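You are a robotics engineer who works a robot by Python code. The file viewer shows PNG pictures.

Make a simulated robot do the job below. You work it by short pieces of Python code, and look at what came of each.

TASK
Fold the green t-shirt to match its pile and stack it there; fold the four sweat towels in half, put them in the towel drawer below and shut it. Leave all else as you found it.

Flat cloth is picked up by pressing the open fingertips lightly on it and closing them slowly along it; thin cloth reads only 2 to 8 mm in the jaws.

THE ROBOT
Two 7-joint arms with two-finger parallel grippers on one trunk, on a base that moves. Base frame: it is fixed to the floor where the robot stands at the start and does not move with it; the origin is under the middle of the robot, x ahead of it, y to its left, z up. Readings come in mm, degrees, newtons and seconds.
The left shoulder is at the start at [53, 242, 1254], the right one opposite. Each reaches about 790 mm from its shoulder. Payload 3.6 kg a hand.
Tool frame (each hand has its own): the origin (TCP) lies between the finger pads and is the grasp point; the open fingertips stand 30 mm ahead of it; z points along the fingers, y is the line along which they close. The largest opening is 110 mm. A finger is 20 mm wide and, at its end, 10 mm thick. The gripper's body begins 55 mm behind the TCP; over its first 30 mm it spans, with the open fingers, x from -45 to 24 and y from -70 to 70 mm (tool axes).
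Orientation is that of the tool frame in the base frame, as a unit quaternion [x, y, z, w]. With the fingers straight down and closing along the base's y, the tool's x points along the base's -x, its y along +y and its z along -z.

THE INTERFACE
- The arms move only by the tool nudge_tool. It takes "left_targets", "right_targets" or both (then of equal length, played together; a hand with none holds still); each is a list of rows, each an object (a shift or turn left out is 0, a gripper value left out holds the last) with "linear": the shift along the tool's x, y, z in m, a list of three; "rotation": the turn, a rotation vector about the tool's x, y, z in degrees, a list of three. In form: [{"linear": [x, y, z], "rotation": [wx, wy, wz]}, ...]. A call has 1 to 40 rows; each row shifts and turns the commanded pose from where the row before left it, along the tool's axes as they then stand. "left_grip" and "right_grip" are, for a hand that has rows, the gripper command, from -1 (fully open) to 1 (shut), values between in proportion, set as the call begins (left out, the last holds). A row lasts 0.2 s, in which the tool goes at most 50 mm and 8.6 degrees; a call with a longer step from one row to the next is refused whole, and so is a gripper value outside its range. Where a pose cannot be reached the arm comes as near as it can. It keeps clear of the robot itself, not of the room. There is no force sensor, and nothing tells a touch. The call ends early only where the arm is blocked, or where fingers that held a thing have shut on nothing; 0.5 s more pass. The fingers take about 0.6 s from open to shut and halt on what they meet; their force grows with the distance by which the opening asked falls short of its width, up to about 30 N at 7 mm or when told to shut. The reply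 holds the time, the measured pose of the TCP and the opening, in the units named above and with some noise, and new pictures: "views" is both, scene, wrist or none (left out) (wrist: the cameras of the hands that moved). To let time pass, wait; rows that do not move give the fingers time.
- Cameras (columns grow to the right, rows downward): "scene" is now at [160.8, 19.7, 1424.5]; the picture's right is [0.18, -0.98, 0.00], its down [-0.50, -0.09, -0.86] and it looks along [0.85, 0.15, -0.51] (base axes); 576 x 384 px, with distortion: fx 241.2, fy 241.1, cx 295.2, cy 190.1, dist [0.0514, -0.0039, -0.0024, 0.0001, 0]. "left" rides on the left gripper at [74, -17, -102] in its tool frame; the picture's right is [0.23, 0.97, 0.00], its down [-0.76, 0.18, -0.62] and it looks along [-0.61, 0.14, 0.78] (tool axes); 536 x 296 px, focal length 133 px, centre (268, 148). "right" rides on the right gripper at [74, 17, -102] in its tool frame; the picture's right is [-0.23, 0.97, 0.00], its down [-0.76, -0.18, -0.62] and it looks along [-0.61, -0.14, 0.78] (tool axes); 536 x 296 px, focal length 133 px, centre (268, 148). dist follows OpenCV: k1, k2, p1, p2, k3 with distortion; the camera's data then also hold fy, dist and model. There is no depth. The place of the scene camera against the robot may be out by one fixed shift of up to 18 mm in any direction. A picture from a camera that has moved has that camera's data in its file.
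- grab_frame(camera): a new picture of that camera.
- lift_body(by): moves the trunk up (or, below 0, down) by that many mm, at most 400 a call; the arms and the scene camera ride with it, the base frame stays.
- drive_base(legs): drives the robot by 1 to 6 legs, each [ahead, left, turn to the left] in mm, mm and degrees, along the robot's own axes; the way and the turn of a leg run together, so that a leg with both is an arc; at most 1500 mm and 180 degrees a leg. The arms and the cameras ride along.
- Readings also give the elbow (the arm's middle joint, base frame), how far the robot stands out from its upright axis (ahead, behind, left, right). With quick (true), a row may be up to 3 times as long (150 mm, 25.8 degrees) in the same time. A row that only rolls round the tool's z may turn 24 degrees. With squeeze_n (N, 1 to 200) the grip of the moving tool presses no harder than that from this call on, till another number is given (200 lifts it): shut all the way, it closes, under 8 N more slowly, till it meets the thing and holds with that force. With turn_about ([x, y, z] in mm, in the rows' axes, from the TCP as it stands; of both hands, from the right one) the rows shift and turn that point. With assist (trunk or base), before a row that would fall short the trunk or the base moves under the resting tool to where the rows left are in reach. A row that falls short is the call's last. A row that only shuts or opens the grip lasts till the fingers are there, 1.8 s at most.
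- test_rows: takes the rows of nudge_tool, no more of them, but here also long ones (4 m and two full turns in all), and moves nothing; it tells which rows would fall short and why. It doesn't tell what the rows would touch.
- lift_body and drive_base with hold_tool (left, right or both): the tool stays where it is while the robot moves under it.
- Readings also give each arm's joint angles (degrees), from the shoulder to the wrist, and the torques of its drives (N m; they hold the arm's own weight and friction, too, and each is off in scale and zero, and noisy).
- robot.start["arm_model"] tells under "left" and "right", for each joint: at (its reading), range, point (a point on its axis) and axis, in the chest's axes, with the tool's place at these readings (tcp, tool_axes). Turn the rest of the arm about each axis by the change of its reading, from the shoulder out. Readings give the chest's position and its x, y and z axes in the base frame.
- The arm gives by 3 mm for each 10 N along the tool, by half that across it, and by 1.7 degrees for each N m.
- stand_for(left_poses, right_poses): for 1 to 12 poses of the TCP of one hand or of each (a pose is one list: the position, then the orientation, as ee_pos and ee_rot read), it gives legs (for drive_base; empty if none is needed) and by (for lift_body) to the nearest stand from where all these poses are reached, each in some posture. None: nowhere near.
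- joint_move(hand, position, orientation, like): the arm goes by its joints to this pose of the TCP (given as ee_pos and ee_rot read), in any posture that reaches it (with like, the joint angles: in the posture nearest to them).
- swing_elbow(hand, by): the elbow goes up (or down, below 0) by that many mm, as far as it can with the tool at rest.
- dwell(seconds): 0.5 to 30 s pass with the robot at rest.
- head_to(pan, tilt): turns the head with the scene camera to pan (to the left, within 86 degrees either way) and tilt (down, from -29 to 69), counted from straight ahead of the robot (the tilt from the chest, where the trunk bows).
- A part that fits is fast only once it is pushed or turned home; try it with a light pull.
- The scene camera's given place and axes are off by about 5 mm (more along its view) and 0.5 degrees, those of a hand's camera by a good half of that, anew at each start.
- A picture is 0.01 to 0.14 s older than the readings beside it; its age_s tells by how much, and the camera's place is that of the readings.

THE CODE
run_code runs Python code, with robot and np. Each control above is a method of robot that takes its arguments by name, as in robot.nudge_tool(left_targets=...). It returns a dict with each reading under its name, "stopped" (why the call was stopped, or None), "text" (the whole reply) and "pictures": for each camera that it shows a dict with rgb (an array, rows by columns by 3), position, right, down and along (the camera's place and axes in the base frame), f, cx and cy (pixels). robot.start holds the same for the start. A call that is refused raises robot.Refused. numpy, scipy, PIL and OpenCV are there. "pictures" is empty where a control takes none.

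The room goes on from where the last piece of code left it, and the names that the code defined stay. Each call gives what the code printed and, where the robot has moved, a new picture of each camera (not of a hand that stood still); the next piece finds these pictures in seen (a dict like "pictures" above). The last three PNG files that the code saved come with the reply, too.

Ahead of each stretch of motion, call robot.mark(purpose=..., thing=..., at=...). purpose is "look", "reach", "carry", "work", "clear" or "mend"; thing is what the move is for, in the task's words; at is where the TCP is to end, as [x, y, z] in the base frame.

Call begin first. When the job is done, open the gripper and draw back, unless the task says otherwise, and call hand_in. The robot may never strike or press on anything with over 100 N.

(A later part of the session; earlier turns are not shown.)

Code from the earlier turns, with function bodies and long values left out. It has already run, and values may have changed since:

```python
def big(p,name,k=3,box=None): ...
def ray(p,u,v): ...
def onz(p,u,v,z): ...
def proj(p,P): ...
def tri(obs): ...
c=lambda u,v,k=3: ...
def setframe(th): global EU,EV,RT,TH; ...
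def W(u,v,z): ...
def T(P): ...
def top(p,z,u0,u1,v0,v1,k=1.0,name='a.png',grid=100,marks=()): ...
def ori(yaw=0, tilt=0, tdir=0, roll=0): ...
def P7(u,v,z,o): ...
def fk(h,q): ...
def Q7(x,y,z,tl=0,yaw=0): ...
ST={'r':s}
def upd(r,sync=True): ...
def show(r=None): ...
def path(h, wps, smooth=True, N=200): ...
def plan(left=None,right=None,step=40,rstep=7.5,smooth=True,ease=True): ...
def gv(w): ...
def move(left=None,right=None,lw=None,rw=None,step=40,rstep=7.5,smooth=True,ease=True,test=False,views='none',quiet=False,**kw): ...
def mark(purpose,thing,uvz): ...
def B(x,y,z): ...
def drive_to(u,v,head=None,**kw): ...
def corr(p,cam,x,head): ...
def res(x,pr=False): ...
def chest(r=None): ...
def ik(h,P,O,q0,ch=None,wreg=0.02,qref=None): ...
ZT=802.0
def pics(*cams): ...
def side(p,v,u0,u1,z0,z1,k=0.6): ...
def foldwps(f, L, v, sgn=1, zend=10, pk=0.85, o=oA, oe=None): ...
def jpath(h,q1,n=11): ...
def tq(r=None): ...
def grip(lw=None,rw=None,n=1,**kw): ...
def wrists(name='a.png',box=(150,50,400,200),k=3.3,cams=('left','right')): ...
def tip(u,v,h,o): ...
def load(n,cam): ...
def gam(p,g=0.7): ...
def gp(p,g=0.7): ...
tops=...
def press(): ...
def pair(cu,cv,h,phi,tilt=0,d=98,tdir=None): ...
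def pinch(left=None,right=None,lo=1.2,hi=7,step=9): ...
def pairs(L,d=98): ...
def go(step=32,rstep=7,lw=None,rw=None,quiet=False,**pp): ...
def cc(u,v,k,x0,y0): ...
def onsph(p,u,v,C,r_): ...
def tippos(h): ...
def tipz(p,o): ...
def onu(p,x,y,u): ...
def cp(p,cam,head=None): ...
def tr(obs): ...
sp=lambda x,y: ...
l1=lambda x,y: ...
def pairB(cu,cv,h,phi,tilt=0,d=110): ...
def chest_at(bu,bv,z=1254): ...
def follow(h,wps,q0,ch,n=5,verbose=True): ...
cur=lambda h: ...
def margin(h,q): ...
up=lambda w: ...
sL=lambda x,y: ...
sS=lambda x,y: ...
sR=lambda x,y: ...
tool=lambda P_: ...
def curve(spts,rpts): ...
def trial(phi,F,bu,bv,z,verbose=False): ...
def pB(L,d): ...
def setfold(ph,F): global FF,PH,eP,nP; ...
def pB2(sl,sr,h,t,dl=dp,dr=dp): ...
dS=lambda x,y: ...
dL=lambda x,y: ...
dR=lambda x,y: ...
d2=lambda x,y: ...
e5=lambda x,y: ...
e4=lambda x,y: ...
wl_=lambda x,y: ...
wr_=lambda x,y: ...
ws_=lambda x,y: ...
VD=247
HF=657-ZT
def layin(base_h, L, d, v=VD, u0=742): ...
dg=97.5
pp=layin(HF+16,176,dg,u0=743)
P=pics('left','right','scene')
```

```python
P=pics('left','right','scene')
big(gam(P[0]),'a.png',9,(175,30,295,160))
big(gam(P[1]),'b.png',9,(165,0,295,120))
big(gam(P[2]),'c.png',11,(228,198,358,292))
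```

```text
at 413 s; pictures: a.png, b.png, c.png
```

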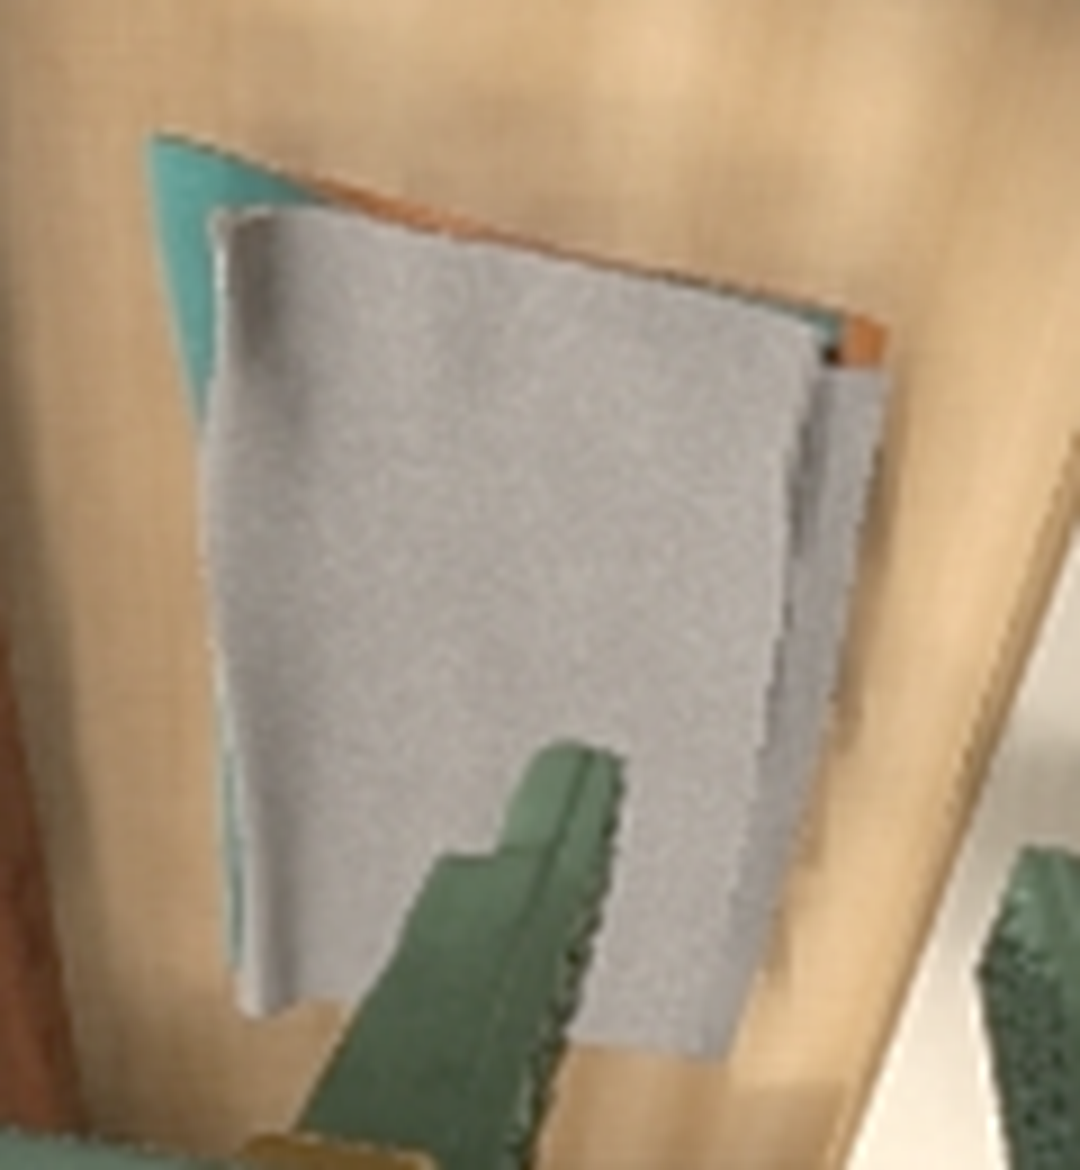

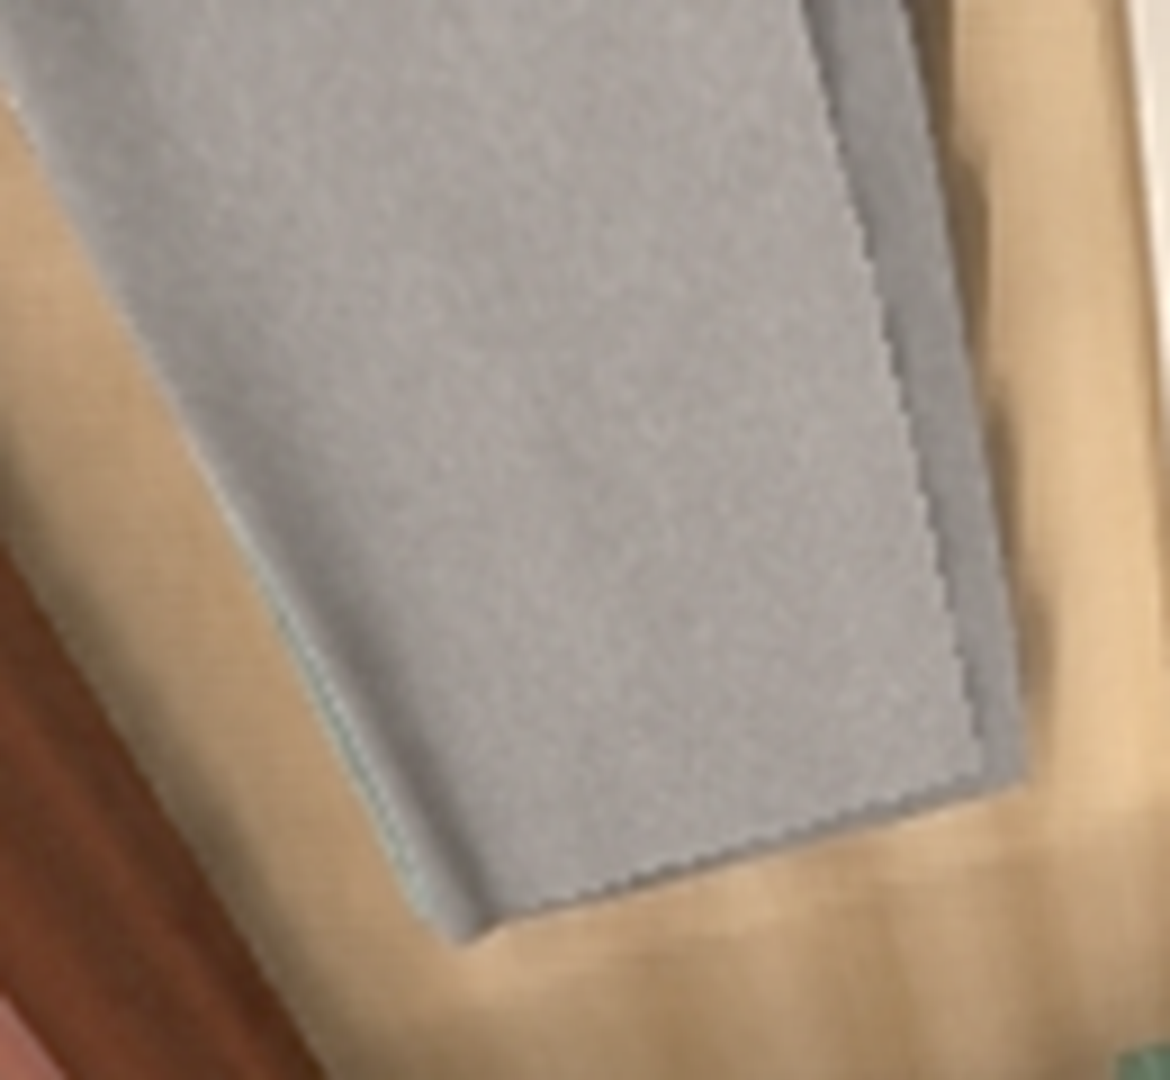

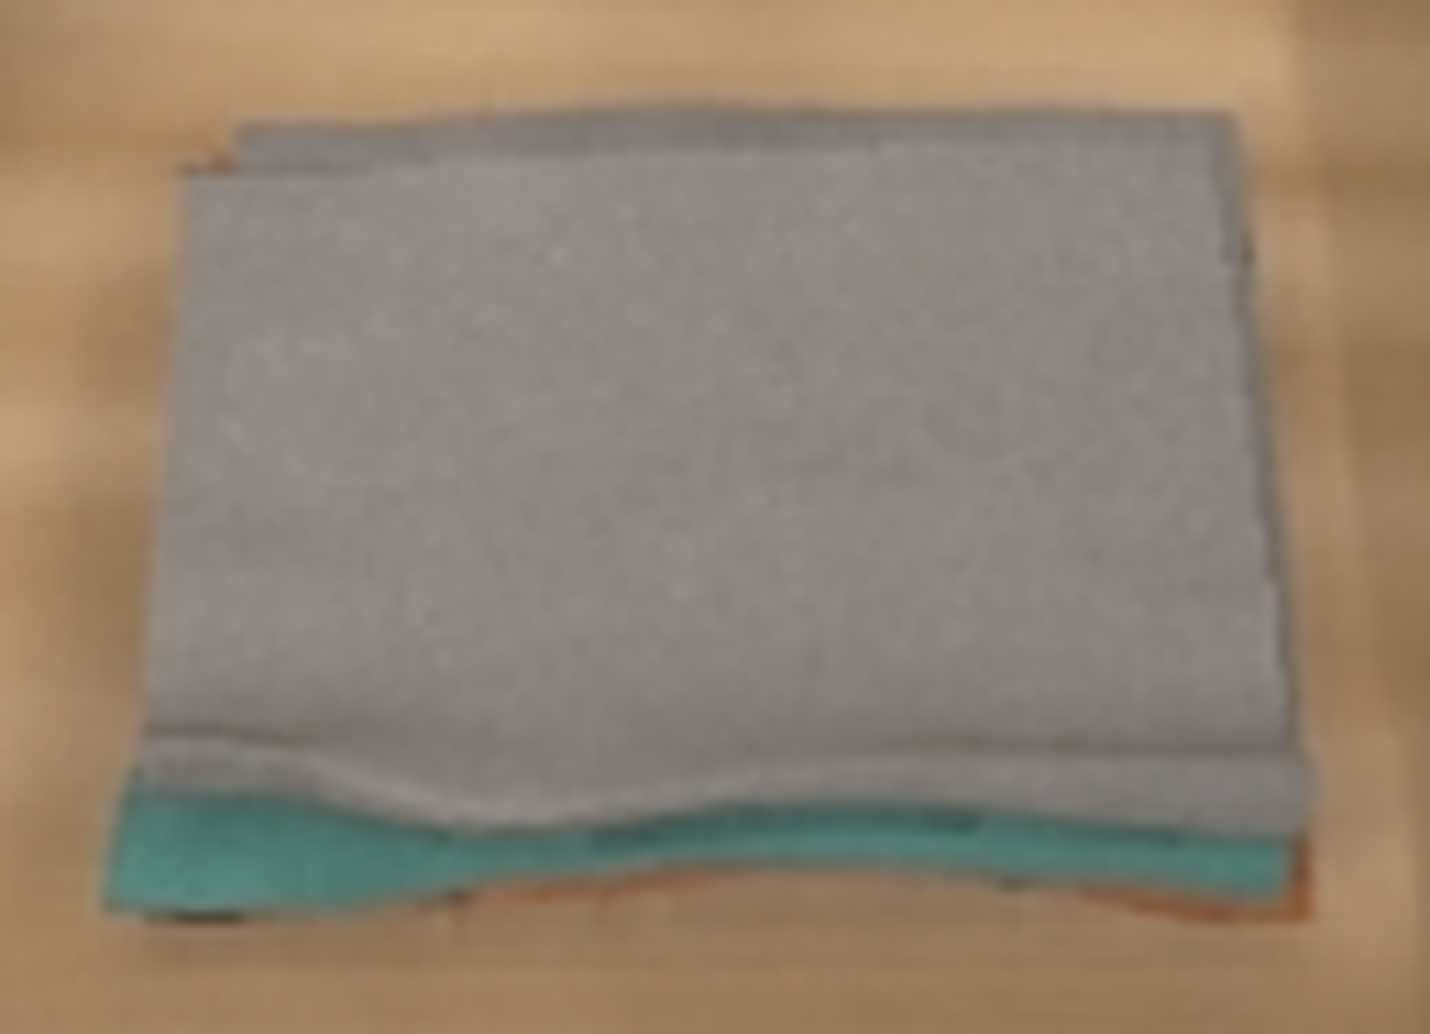

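```python
ql=ST['r']['left_joint angles']; qr=ST['r']['right_joint angles']
PP=15; nQ=np.array([np.cos(np.radians(PP)),np.sin(np.radians(PP))]); eQ=np.array([np.sin(np.radians(PP)),-np.cos(np.radians(PP))])
Cq=np.array([948.5,1498.5])+19*eQ
for bu,bv in [(470,1350),(430,1380)]:
    ch=chest_at(bu,bv,1144); sh=np.array([bu-218,bv-255,0]); print(bu,bv)
    ws=pairs([(955,1410,110,50,5),(*Cq,58,PP,5),(*Cq,0,PP,5),(*Cq,190,PP,5),(bu+490,1420,200,52,5),(bu+500,bv,200,90,5)],100)
    for h,q0 in(('left',ql),('right',qr)):
        follow(h,[(tuple(np.array(cur(h)[0])+sh),cur(h)[1])]+ws[h],q0,ch,n=4)
```

```text
470 1350
   left [1017. 1488.  942.] q [  80.   28.  -62.   92.  117. -129.  -27.] err 0.0 elb [ 830. 1716. 1052.]
   left [1049. 1509.  890.] q [  71.   24.  -52.   80.  107. -129.  -76.] err 0.0 elb [ 821. 1695. 1010.]
   left [1049. 1509.  832.] q [  64.   22.  -51.   76.   96. -121.  -84.] err 0.0 elb [ 808. 1686.  980.]
   left [1049. 1509. 1022.] q [  91.   26.  -61.   80.  131. -138.  -63.] err 0.0 elb [ 846. 1707. 1107.]
   left [1020. 1500. 1032.] q [  98.   31.  -71.   90.  132. -129.  -24.] err 0.0 elb [ 837. 1730. 1136.]
   left [ 967. 1450. 1032.] q [ 107.   28.  -84.  101.  133. -119.   23.] err 0.0 elb [ 842. 1715. 1178.]
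   right [ 889. 1335.  942.] q [ 109.   14. -101.  108. -119.   99.   13.] err 0.0 elb [ 863. 1061. 1183.]
   right [ 856. 1457.  890.] q [  98.   -9.  -99.   88. -125.  104.   50.] err 0.0 elb [ 859. 1187. 1125.]
   right [ 856. 1457.  832.] q [  92.  -10. -104.   84. -129.   99.   51.] err 0.0 elb [ 853. 1191. 1088.]
   right [ 856. 1457. 1022.] q [ 113.   -9.  -90.   87. -116.  115.   42.] err 0.0 elb [ 852. 1183. 1209.]
   right [ 896. 1343. 1032.] q [ 117.   13.  -93.  104. -113.  109.    3.] err 0.0 elb [ 853. 1065. 1229.]
   right [ 967. 1250. 1032.] q [ 120.   28. -100.  101. -110.  102.  -50.] err 0.0 elb [ 830.  987. 1232.]
430 1380
   left [1017. 1488.  942.] q [  82.   19.  -62.   78.  112. -128.  -34.] err 0.0 elb [ 808. 1699. 1058.]
   left [1049. 1509.  890.] q [  76.   15.  -54.   63.  101. -123.  -85.] err 0.0 elb [ 804. 1678. 1031.]
   left [1049. 1509.  832.] q [  72.   13.  -55.   59.   92. -113.  -93.] err 0.0 elb [ 795. 1670. 1006.]
   left [1049. 1509. 1022.] q [  93.   16.  -59.   63.  124. -137.  -71.] err 0.0 elb [ 822. 1683. 1115.]
   left [ 980. 1500. 1032.] q [  99.   27.  -73.   89.  131. -127.  -22.] err 0.0 elb [ 807. 1738. 1141.]
   left [ 927. 1480. 1032.] q [ 108.   29.  -85.  101.  133. -118.   23.] err 0.0 elb [ 801. 1745. 1181.]
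   right [ 889. 1335.  942.] q [ 110.   18. -103.  104. -117.   98.    5.] err 0.0 elb [ 818. 1067. 1185.]
   right [ 856. 1457.  890.] q [  99.   -4. -100.   86. -124.  102.   44.] err 0.0 elb [ 825. 1189. 1129.]
   right [ 856. 1457.  832.] q [  93.   -5. -104.   83. -127.   97.   45.] err 0.0 elb [ 820. 1194. 1093.]
   right [ 856. 1457. 1022.] q [ 114.   -3.  -92.   86. -115.  114.   36.] err 0.0 elb [ 817. 1185. 1213.]
   right [ 856. 1343. 1032.] q [ 118.   19.  -94.  108. -112.  108.    2.] err 0.0 elb [ 807. 1066. 1232.]
   right [ 927. 1280. 1032.] q [ 120.   28. -101.  101. -109.  101.  -50.] err 0.0 elb [ 790. 1017. 1234.]
at 413 s; pictures: none, as the robot has not moved
```

```python
def drive_via(pts):
    b_=ST['r']['robot x, y, heading']; a_=np.radians(b_[2]); M_=np.array([[np.cos(a_),np.sin(a_)],[-np.sin(a_),np.cos(a_)]]); p_=np.array(b_[:2]); legs=[]
    for u_,v_ in pts:
        n_=W(u_,v_,0)[:2]; l_=M_@(n_-p_); legs.append([float(l_[0]),float(l_[1]),0.0]); p_=n_
    r_=upd(robot.drive_base(legs=legs)); show(r_); return r_
mark('reach','purple sweat towel',(Cq[0],Cq[1],ZT+30))
drive_via([(225,680),(440,1370)])
go(**pairs([(945,1425,110,50,5),(*(Cq-6*eQ),58,PP,5)],100),step=35,rstep=8)
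P=pics('left','right','scene')
tops([P[0],P[1],P[2]],ZT+6,790,1150,1260,1590,1.8,grid=20)
wrists('b.png',box=(150,20,400,180),k=3.4)
```

```text
left T [ 913.4 1466.3  966.9] cmd [ 913.4 1466.3  966.9] z [ 0.09  0.   -1.  ] y [1.   0.   0.09] w 47.0 elb [ 805. 1736. 1105.] q [  92.   29.  -77.  108.  124. -124.   30.]
right T [ 914.6 1261.5  966.7] cmd [ 914.6 1261.5  966.7] z [ 0.09 -0.   -1.  ] y [1.   0.   0.09] w 44.3 elb [ 799.  995. 1210.] q [ 117.   30. -106.  108. -112.   92.  -41.]
base [ 434. 1364.] 10.7 chest [ 503. 1367. 1144.] pitch 10.9 out [530.0, 310.0, 440.0, 440.0] trunk [-258.0, 506.0] stopped None t 419.9
11 rows: every row is in reach
left T [1048.1 1515.4  890.1] cmd [1047.8 1514.4  889.9] z [ 0.02 -0.09 -1.  ] y [ 0.26 -0.96  0.09] w 47.0 elb [ 802. 1679. 1021.] q [  74.   17.  -51.   67.  102. -126.  -83.]
right T [ 855.1 1463.2  890.3] cmd [ 854.6 1462.6  889.9] z [ 0.02 -0.09 -1.  ] y [ 0.26 -0.96  0.09] w 44.3 elb [ 828. 1195. 1131.] q [ 100.   -7. -100.   84. -122.  102.   45.]
base [ 434. 1364.] 10.7 chest [ 503. 1367. 1144.] pitch 10.9 out [710.0, 310.0, 390.0, 300.0] trunk [-258.0, 506.0] stopped None t 422.2
at 422 s; pictures: scene, right, left, a.png, b.png
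```

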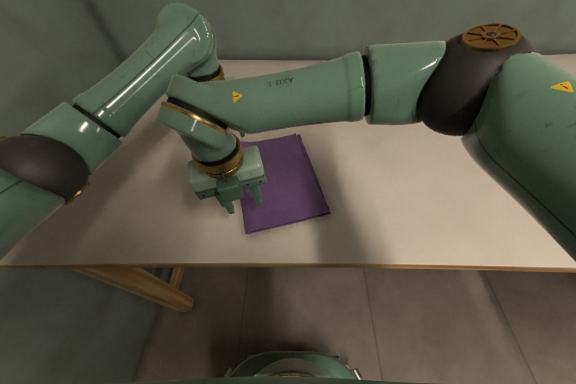

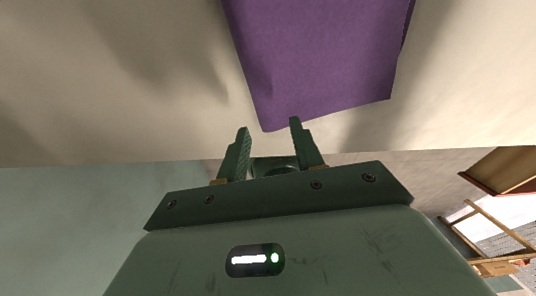

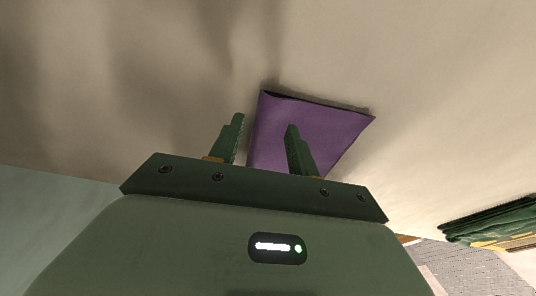

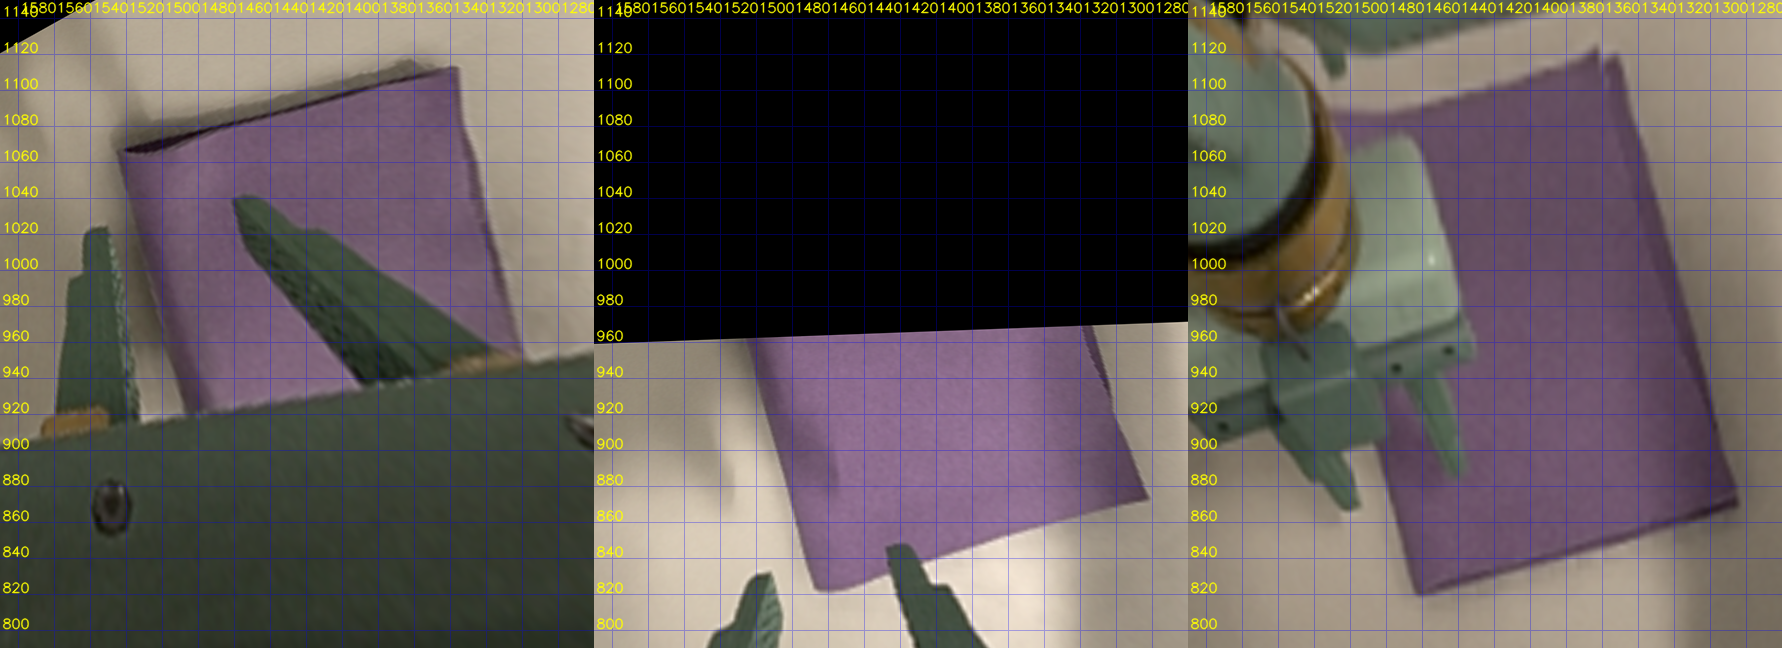

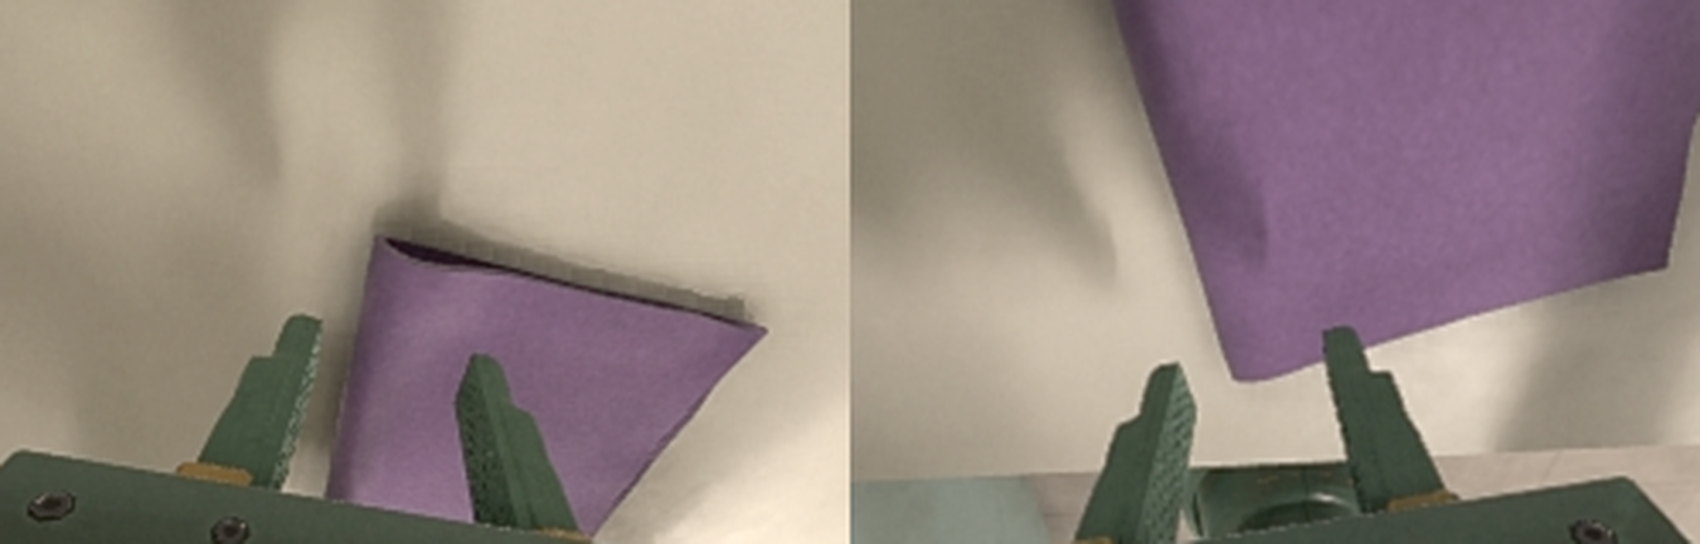

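```python
oQ=ori(-180+PP,5,PP-90)
pl_=np.array([1047.8,1499.8]); pr_=np.array([853,1456.])
pinch([tip(*(pl_-1*eQ),22,oQ),tip(*pl_,0.5,oQ)],[tip(*(pr_-1*eQ),22,oQ),tip(*pr_,0.5,oQ)],step=16)
wrists('b.png',box=(150,20,440,180),k=3.1)
```

```text
press {'left': np.float64(2.7), 'right': np.float64(2.7)}
left T [1047.1 1501.4  836. ] cmd [1047.1 1502.3  832.4] z [ 0.03 -0.09 -1.  ] y [ 0.25 -0.96  0.09] w 11.1 elb [ 794. 1664.  997.] q [  70.   14.  -51.   63.   92. -117.  -91.]
right T [ 852.5 1459.4  836.3] cmd [ 852.3 1458.5  832.4] z [ 0.03 -0.09 -1.  ] y [ 0.26 -0.96  0.09] w 7.3 elb [ 825. 1197. 1098.] q [  94.   -8. -104.   82. -126.   97.   47.]
base [ 434. 1364.] 10.8 chest [ 502. 1367. 1145.] pitch 10.8 out [700.0, 310.0, 380.0, 300.0] trunk [-258.0, 506.0] stopped None t 427.1
at 427 s; pictures: scene, right, left, b.png
```

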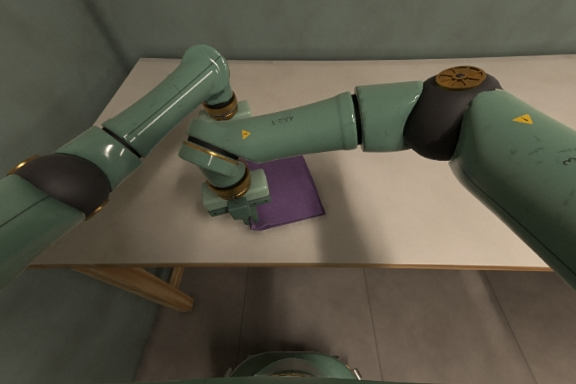

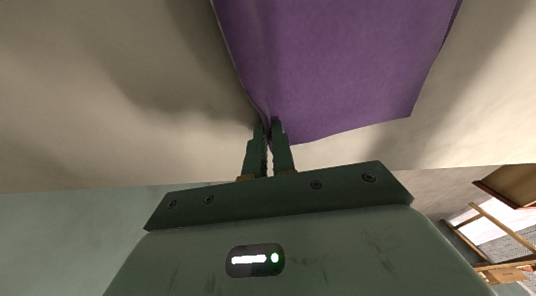

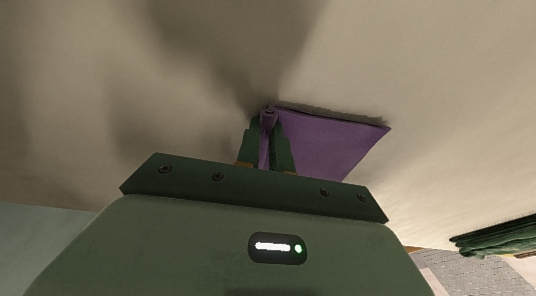

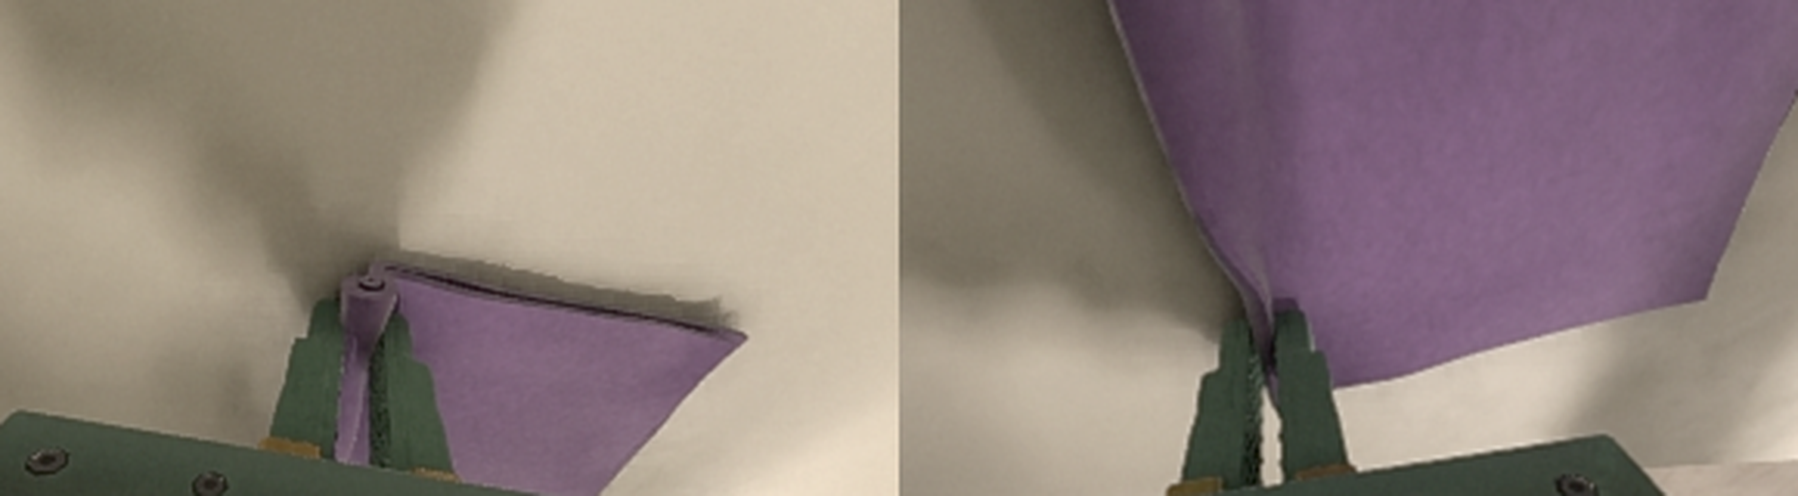

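```python
dq=99.5; Cm=(pl_+pr_)/2
mark('carry','purple sweat towel',(585,VD,726))
go(**pairs([(*(Cm+3*eQ),25,13.5,5),(*(Cm+12*eQ),120,14,5),(*(Cm+25*eQ),195,22,5),(944,1415,203,55,5),(936,1364,203,90,5)],dq),step=32,rstep=7)
drive_via([(222,680),(219,247)])
P=pics('left','right','scene')
big(gam(P[2]),'a.png',2.5)
wrists('b.png',box=(130,0,400,180),k=3.2)
```

```text
15 rows: every row is in reach
left T [ 933.6 1464.2 1034.9] cmd [ 933.4 1463.5 1034.9] z [ 0.09  0.   -1.  ] y [ 1.   -0.    0.09] w 8.9 elb [ 809. 1728. 1174.] q [ 106.   27.  -82.  100.  134. -122.   25.]
right T [ 933.6 1265.9 1035. ] cmd [ 933.4 1264.5 1034.9] z [ 0.08  0.   -1.  ] y [ 1.   -0.01  0.08] w 5.1 elb [ 794. 1003. 1239.] q [ 122.   28. -102.  101. -108.  101.  -50.]
base [ 434. 1364.] 10.7 chest [ 503. 1367. 1145.] pitch 10.9 out [550.0, 310.0, 430.0, 430.0] trunk [-258.0, 506.0] stopped None t 431.6
left T [ 721.6  346.3 1035.2] cmd [ 721.6  346.3 1035.2] z [ 0.09  0.   -1.  ] y [ 1.   -0.01  0.09] w 8.9 elb [ 597.  611. 1174.] q [ 106.   27.  -82.  100.  134. -122.   25.]
right T [ 721.   147.6 1034.9] cmd [ 721.   147.6 1034.9] z [ 0.08  0.   -1.  ] y [ 1.   -0.    0.08] w 5.1 elb [ 581. -114. 1239.] q [ 122.   28. -102.  101. -108.  101.  -50.]
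base [220. 255.] 10.7 chest [ 291.  250. 1145.] pitch 10.9 out [550.0, 320.0, 420.0, 430.0] trunk [-258.0, 505.0] stopped None t 438.6
at 439 s; pictures: scene, right, left, a.png, b.png
```

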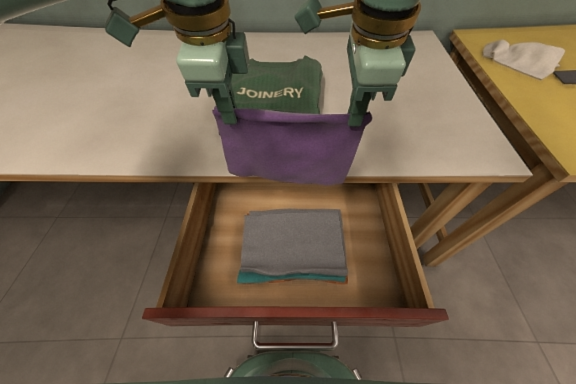

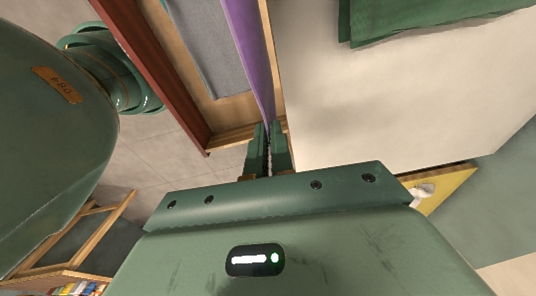

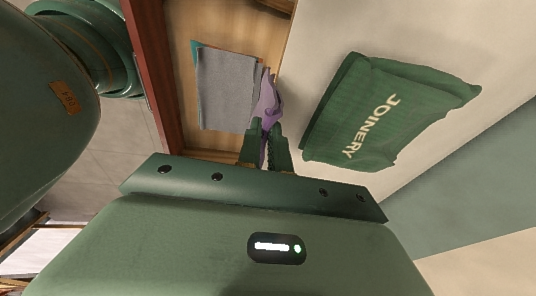

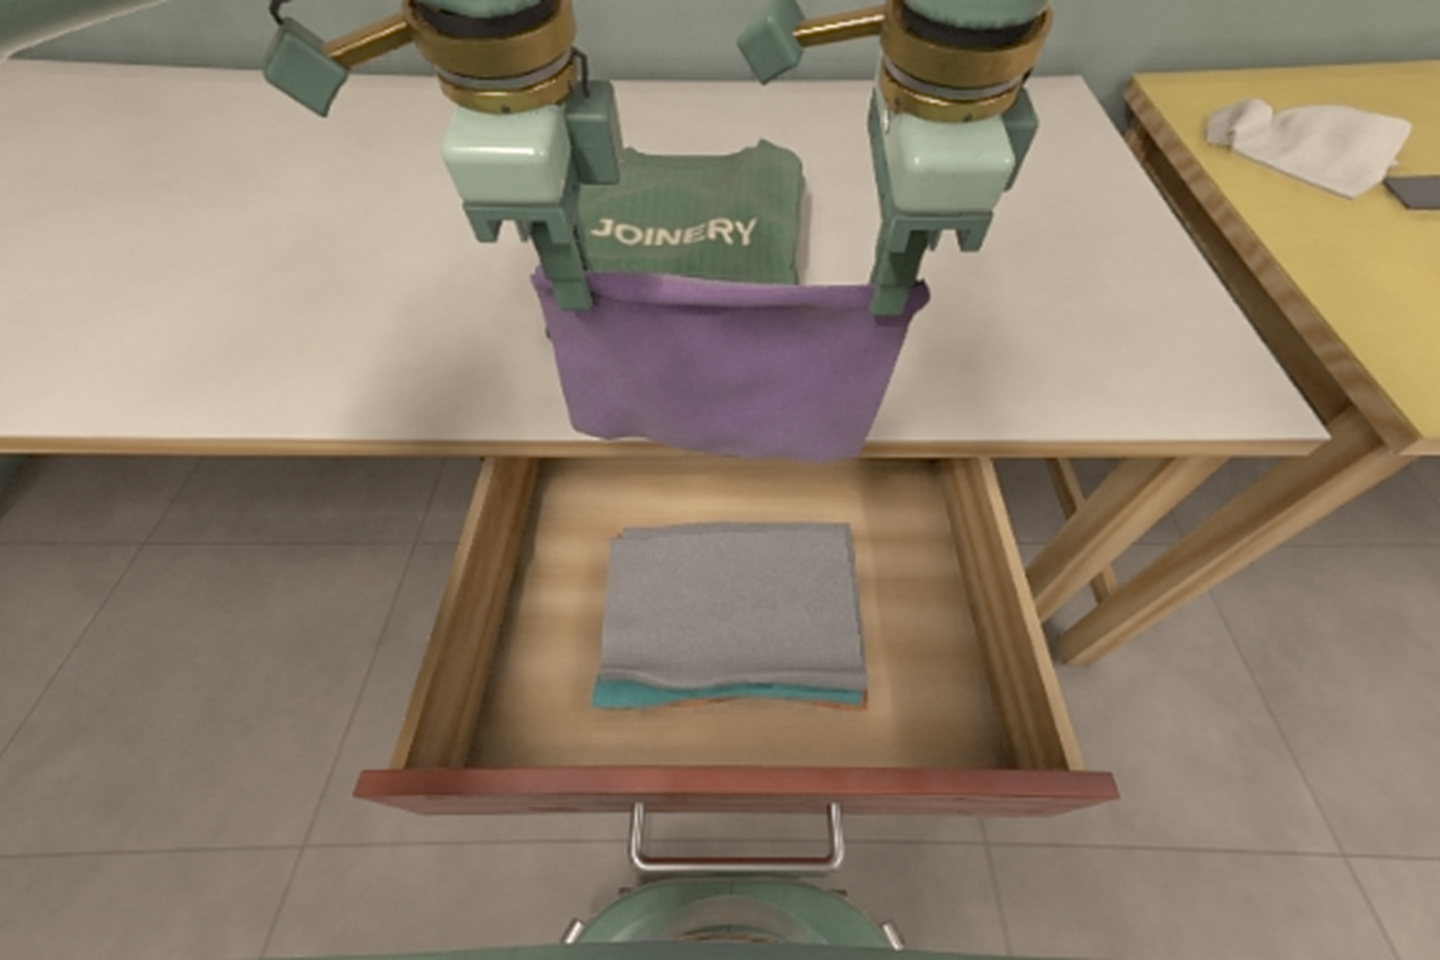

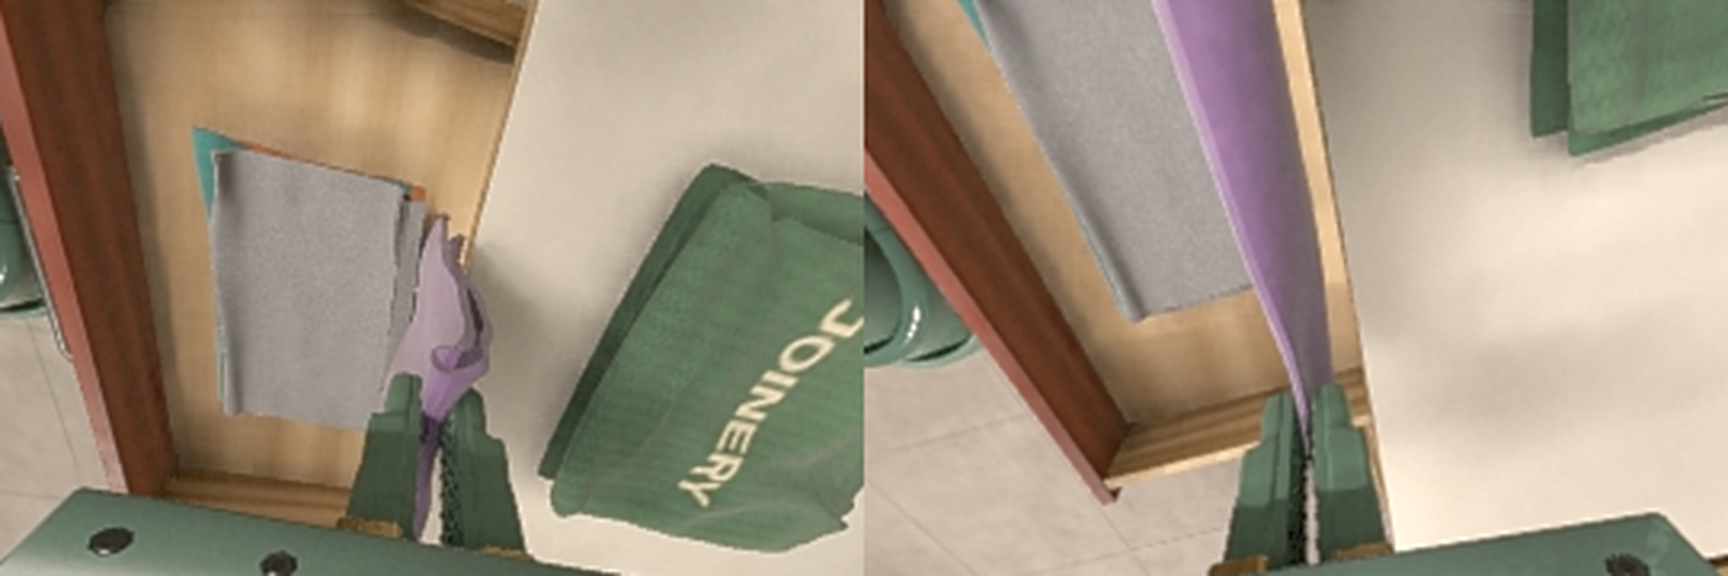

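```python
def trz(ob):
    p_,e_=tri(ob); return np.round(T(p_)-[0,0,657]),e_
print('grey crease L',trz([wl_(216,152),ws_(604,670)]))
print('grey crease R',trz([wr_(1137,320),ws_(866,676)]),trz([wr_(1137,320),wl_(230,414)]))
print('grey far R',trz([wl_(389,420),ws_(850,524)]))
print('grey far L',trz([wl_(402,187),ws_(611,540)]))
print('purple BL',tr([wl_(443,215),ws_(574,428)]))
for nm,(x,y) in dict(BM=(720,455),BR=(830,462),BR2=(858,455),TL=(532,278),TR=(930,288)).items(): print(nm,np.round(onu(P[2],*c(x,y,2.5),725)-[0,0,ZT]))
```

```text
grey crease L (array([569., 367.,  49.]), [array([-0.2, -0.4]), array([ 0.3, -0.2])])
grey crease R (array([567., 126.,  40.]), [array([0.3, 0.7]), array([-1.,  0.])]) (array([570., 131.,  59.]), [array([-1.1,  0.6]), array([ 1.2, -0.2])])
grey far R (array([745., 119.,  11.]), [array([0.5, 0.8]), array([-0.9,  1. ])])
grey far L (array([713., 378.,  39.]), [array([-0.6, -1.6]), array([ 1.3, -0.8])])
purple BL (array([732., 385.,  60.]), [array([-0.5, -1.4]), array([ 0.9, -0.6])])
BM [725. 260.  29.]
BR [725. 159.  19.]
BR2 [725. 135.  29.]
TL [725. 376. 218.]
TR [725. 118. 211.]
at 439 s; pictures: none, as the robot has not moved
```

```python
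vp=245; t_=HF+26+170
go(**pairs([(718,vp,150,90,5),(719,vp,112,90,5),(743,vp,t_+22,90,5),(746,vp,t_-3,90,5),(704,vp,t_-42,90,2),(644,vp,t_-97,90,-3),(590,vp,HF+49,90,-7)],dq),step=28)
P=pics('left','right','scene')
tops([P[2],P[0],P[1]],688,490,850,70,430,1.7)
wrists('b.png',box=(130,0,470,180),k=2.7)
```

```text
10 rows: every row is in reach
left T [593.1 345.7 735.7] cmd [593.7 344.5 735.8] z [-0.12 -0.   -0.99] y [ 0.99  0.   -0.12] w 8.4 elb [545. 622. 978.] q [  66.   29.  -91.  107.   94. -101.   21.]
right T [593.4 147.7 735.9] cmd [593.7 145.5 735.8] z [-0.12 -0.   -0.99] y [ 0.99  0.   -0.12] w 4.9 elb [ 587. -109. 1056.] q [  86.   27. -115.  109. -129.   78.  -25.]
base [225. 248.] 10.4 chest [ 291.  252. 1144.] pitch 10.9 out [450.0, 320.0, 430.0, 430.0] trunk [-258.0, 505.0] stopped None t 442.4
at 442 s; pictures: scene, right, left, a.png, b.png
```

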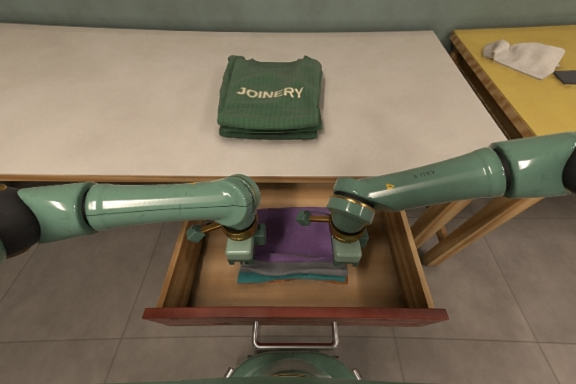

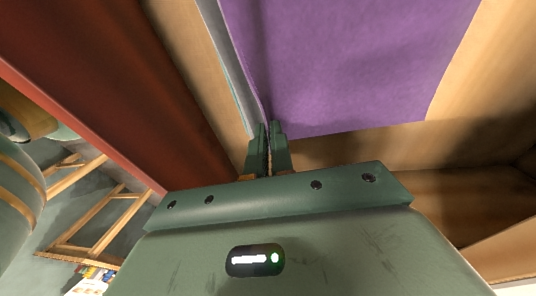

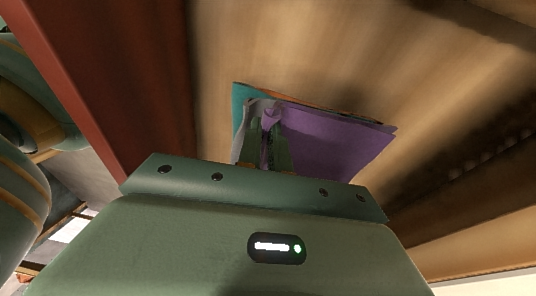

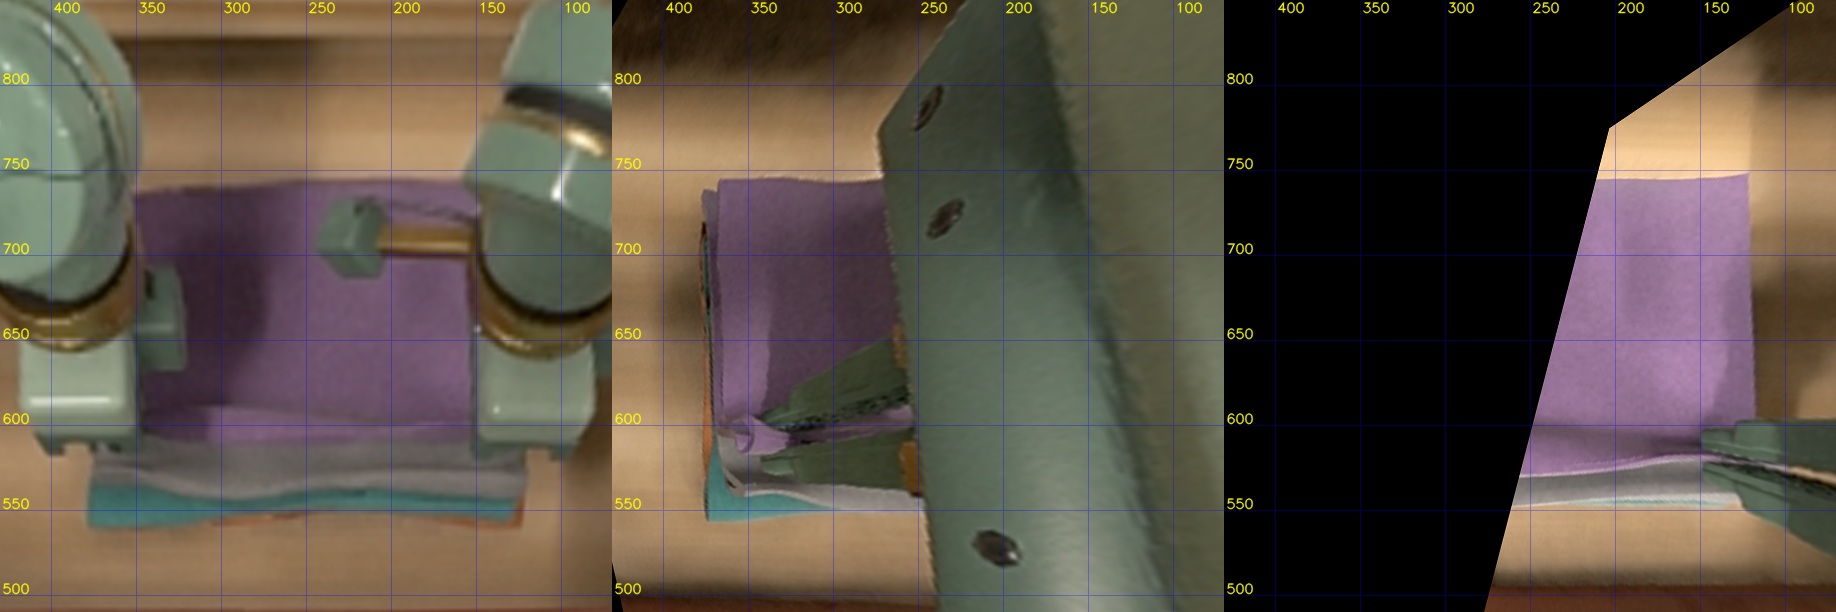

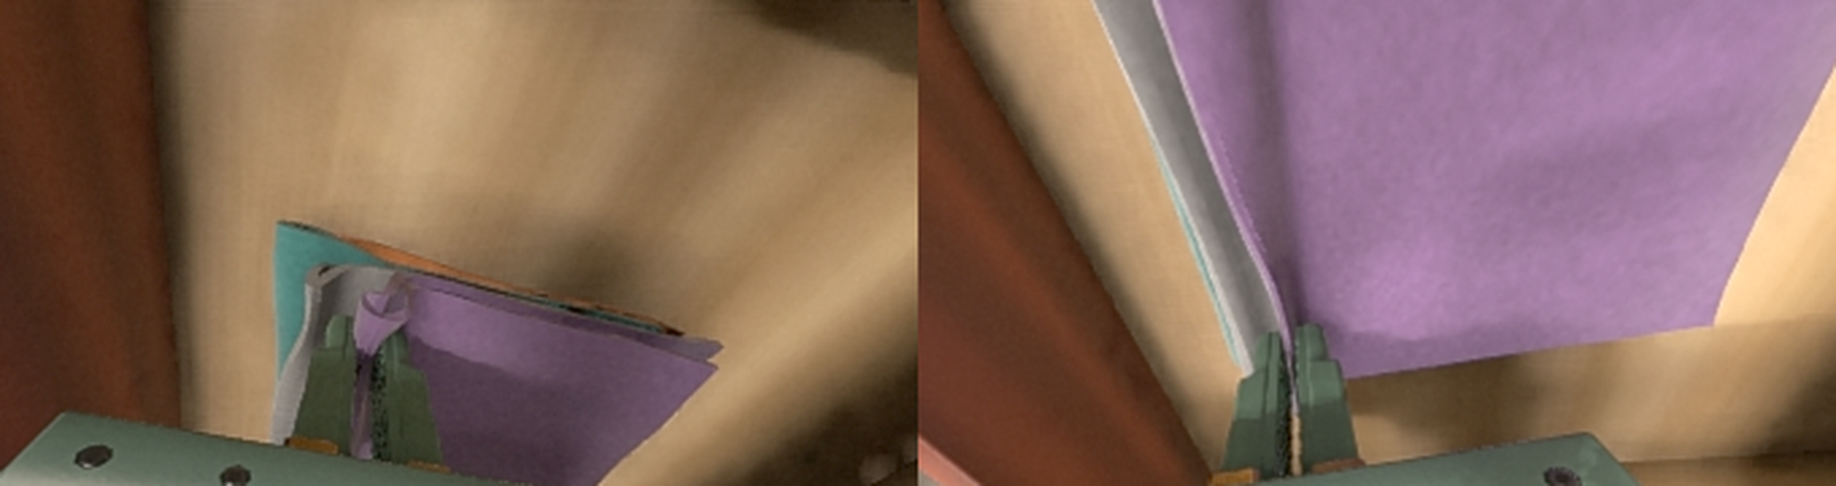

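```python
mark('clear','purple sweat towel',(690,VD,ZT+60))
move(**pairs([(579,vp,HF+55,90,-5)],dq),lw=48,rw=48,step=14,quiet=True)
wrists('b.png',box=(130,0,470,180),k=2.7)
move(**pairs([(579,vp,HF+100,90,-4),(610,vp,15,90,0)],dq),step=35)
P=pics('left','right','scene')
tops([P[2],P[0],P[1]],692,490,850,70,430,1.7,'c.png')
wrists('a.png',box=(160,0,440,170),k=3.2)
```

```text
left T [610.1 345.4 847.1] cmd [610.  344.5 847. ] z [ 0.  0. -1.] y [ 1. -0.  0.] w 47.5 elb [ 573.  632. 1044.] q [  80.   32.  -89.  120.  106. -110.   34.]
right T [610.2 146.8 847. ] cmd [610.  145.5 847. ] z [ 0.  0. -1.] y [ 1. -0.  0.] w 48.3 elb [ 592. -128. 1128.] q [ 100.   31. -110.  122. -127.   87.  -23.]
base [225. 248.] 10.4 chest [ 291.  252. 1145.] pitch 10.8 out [450.0, 320.0, 440.0, 450.0] trunk [-258.0, 505.0] stopped None t 445.4
at 445 s; pictures: scene, right, left, b.png, c.png, a.png
```

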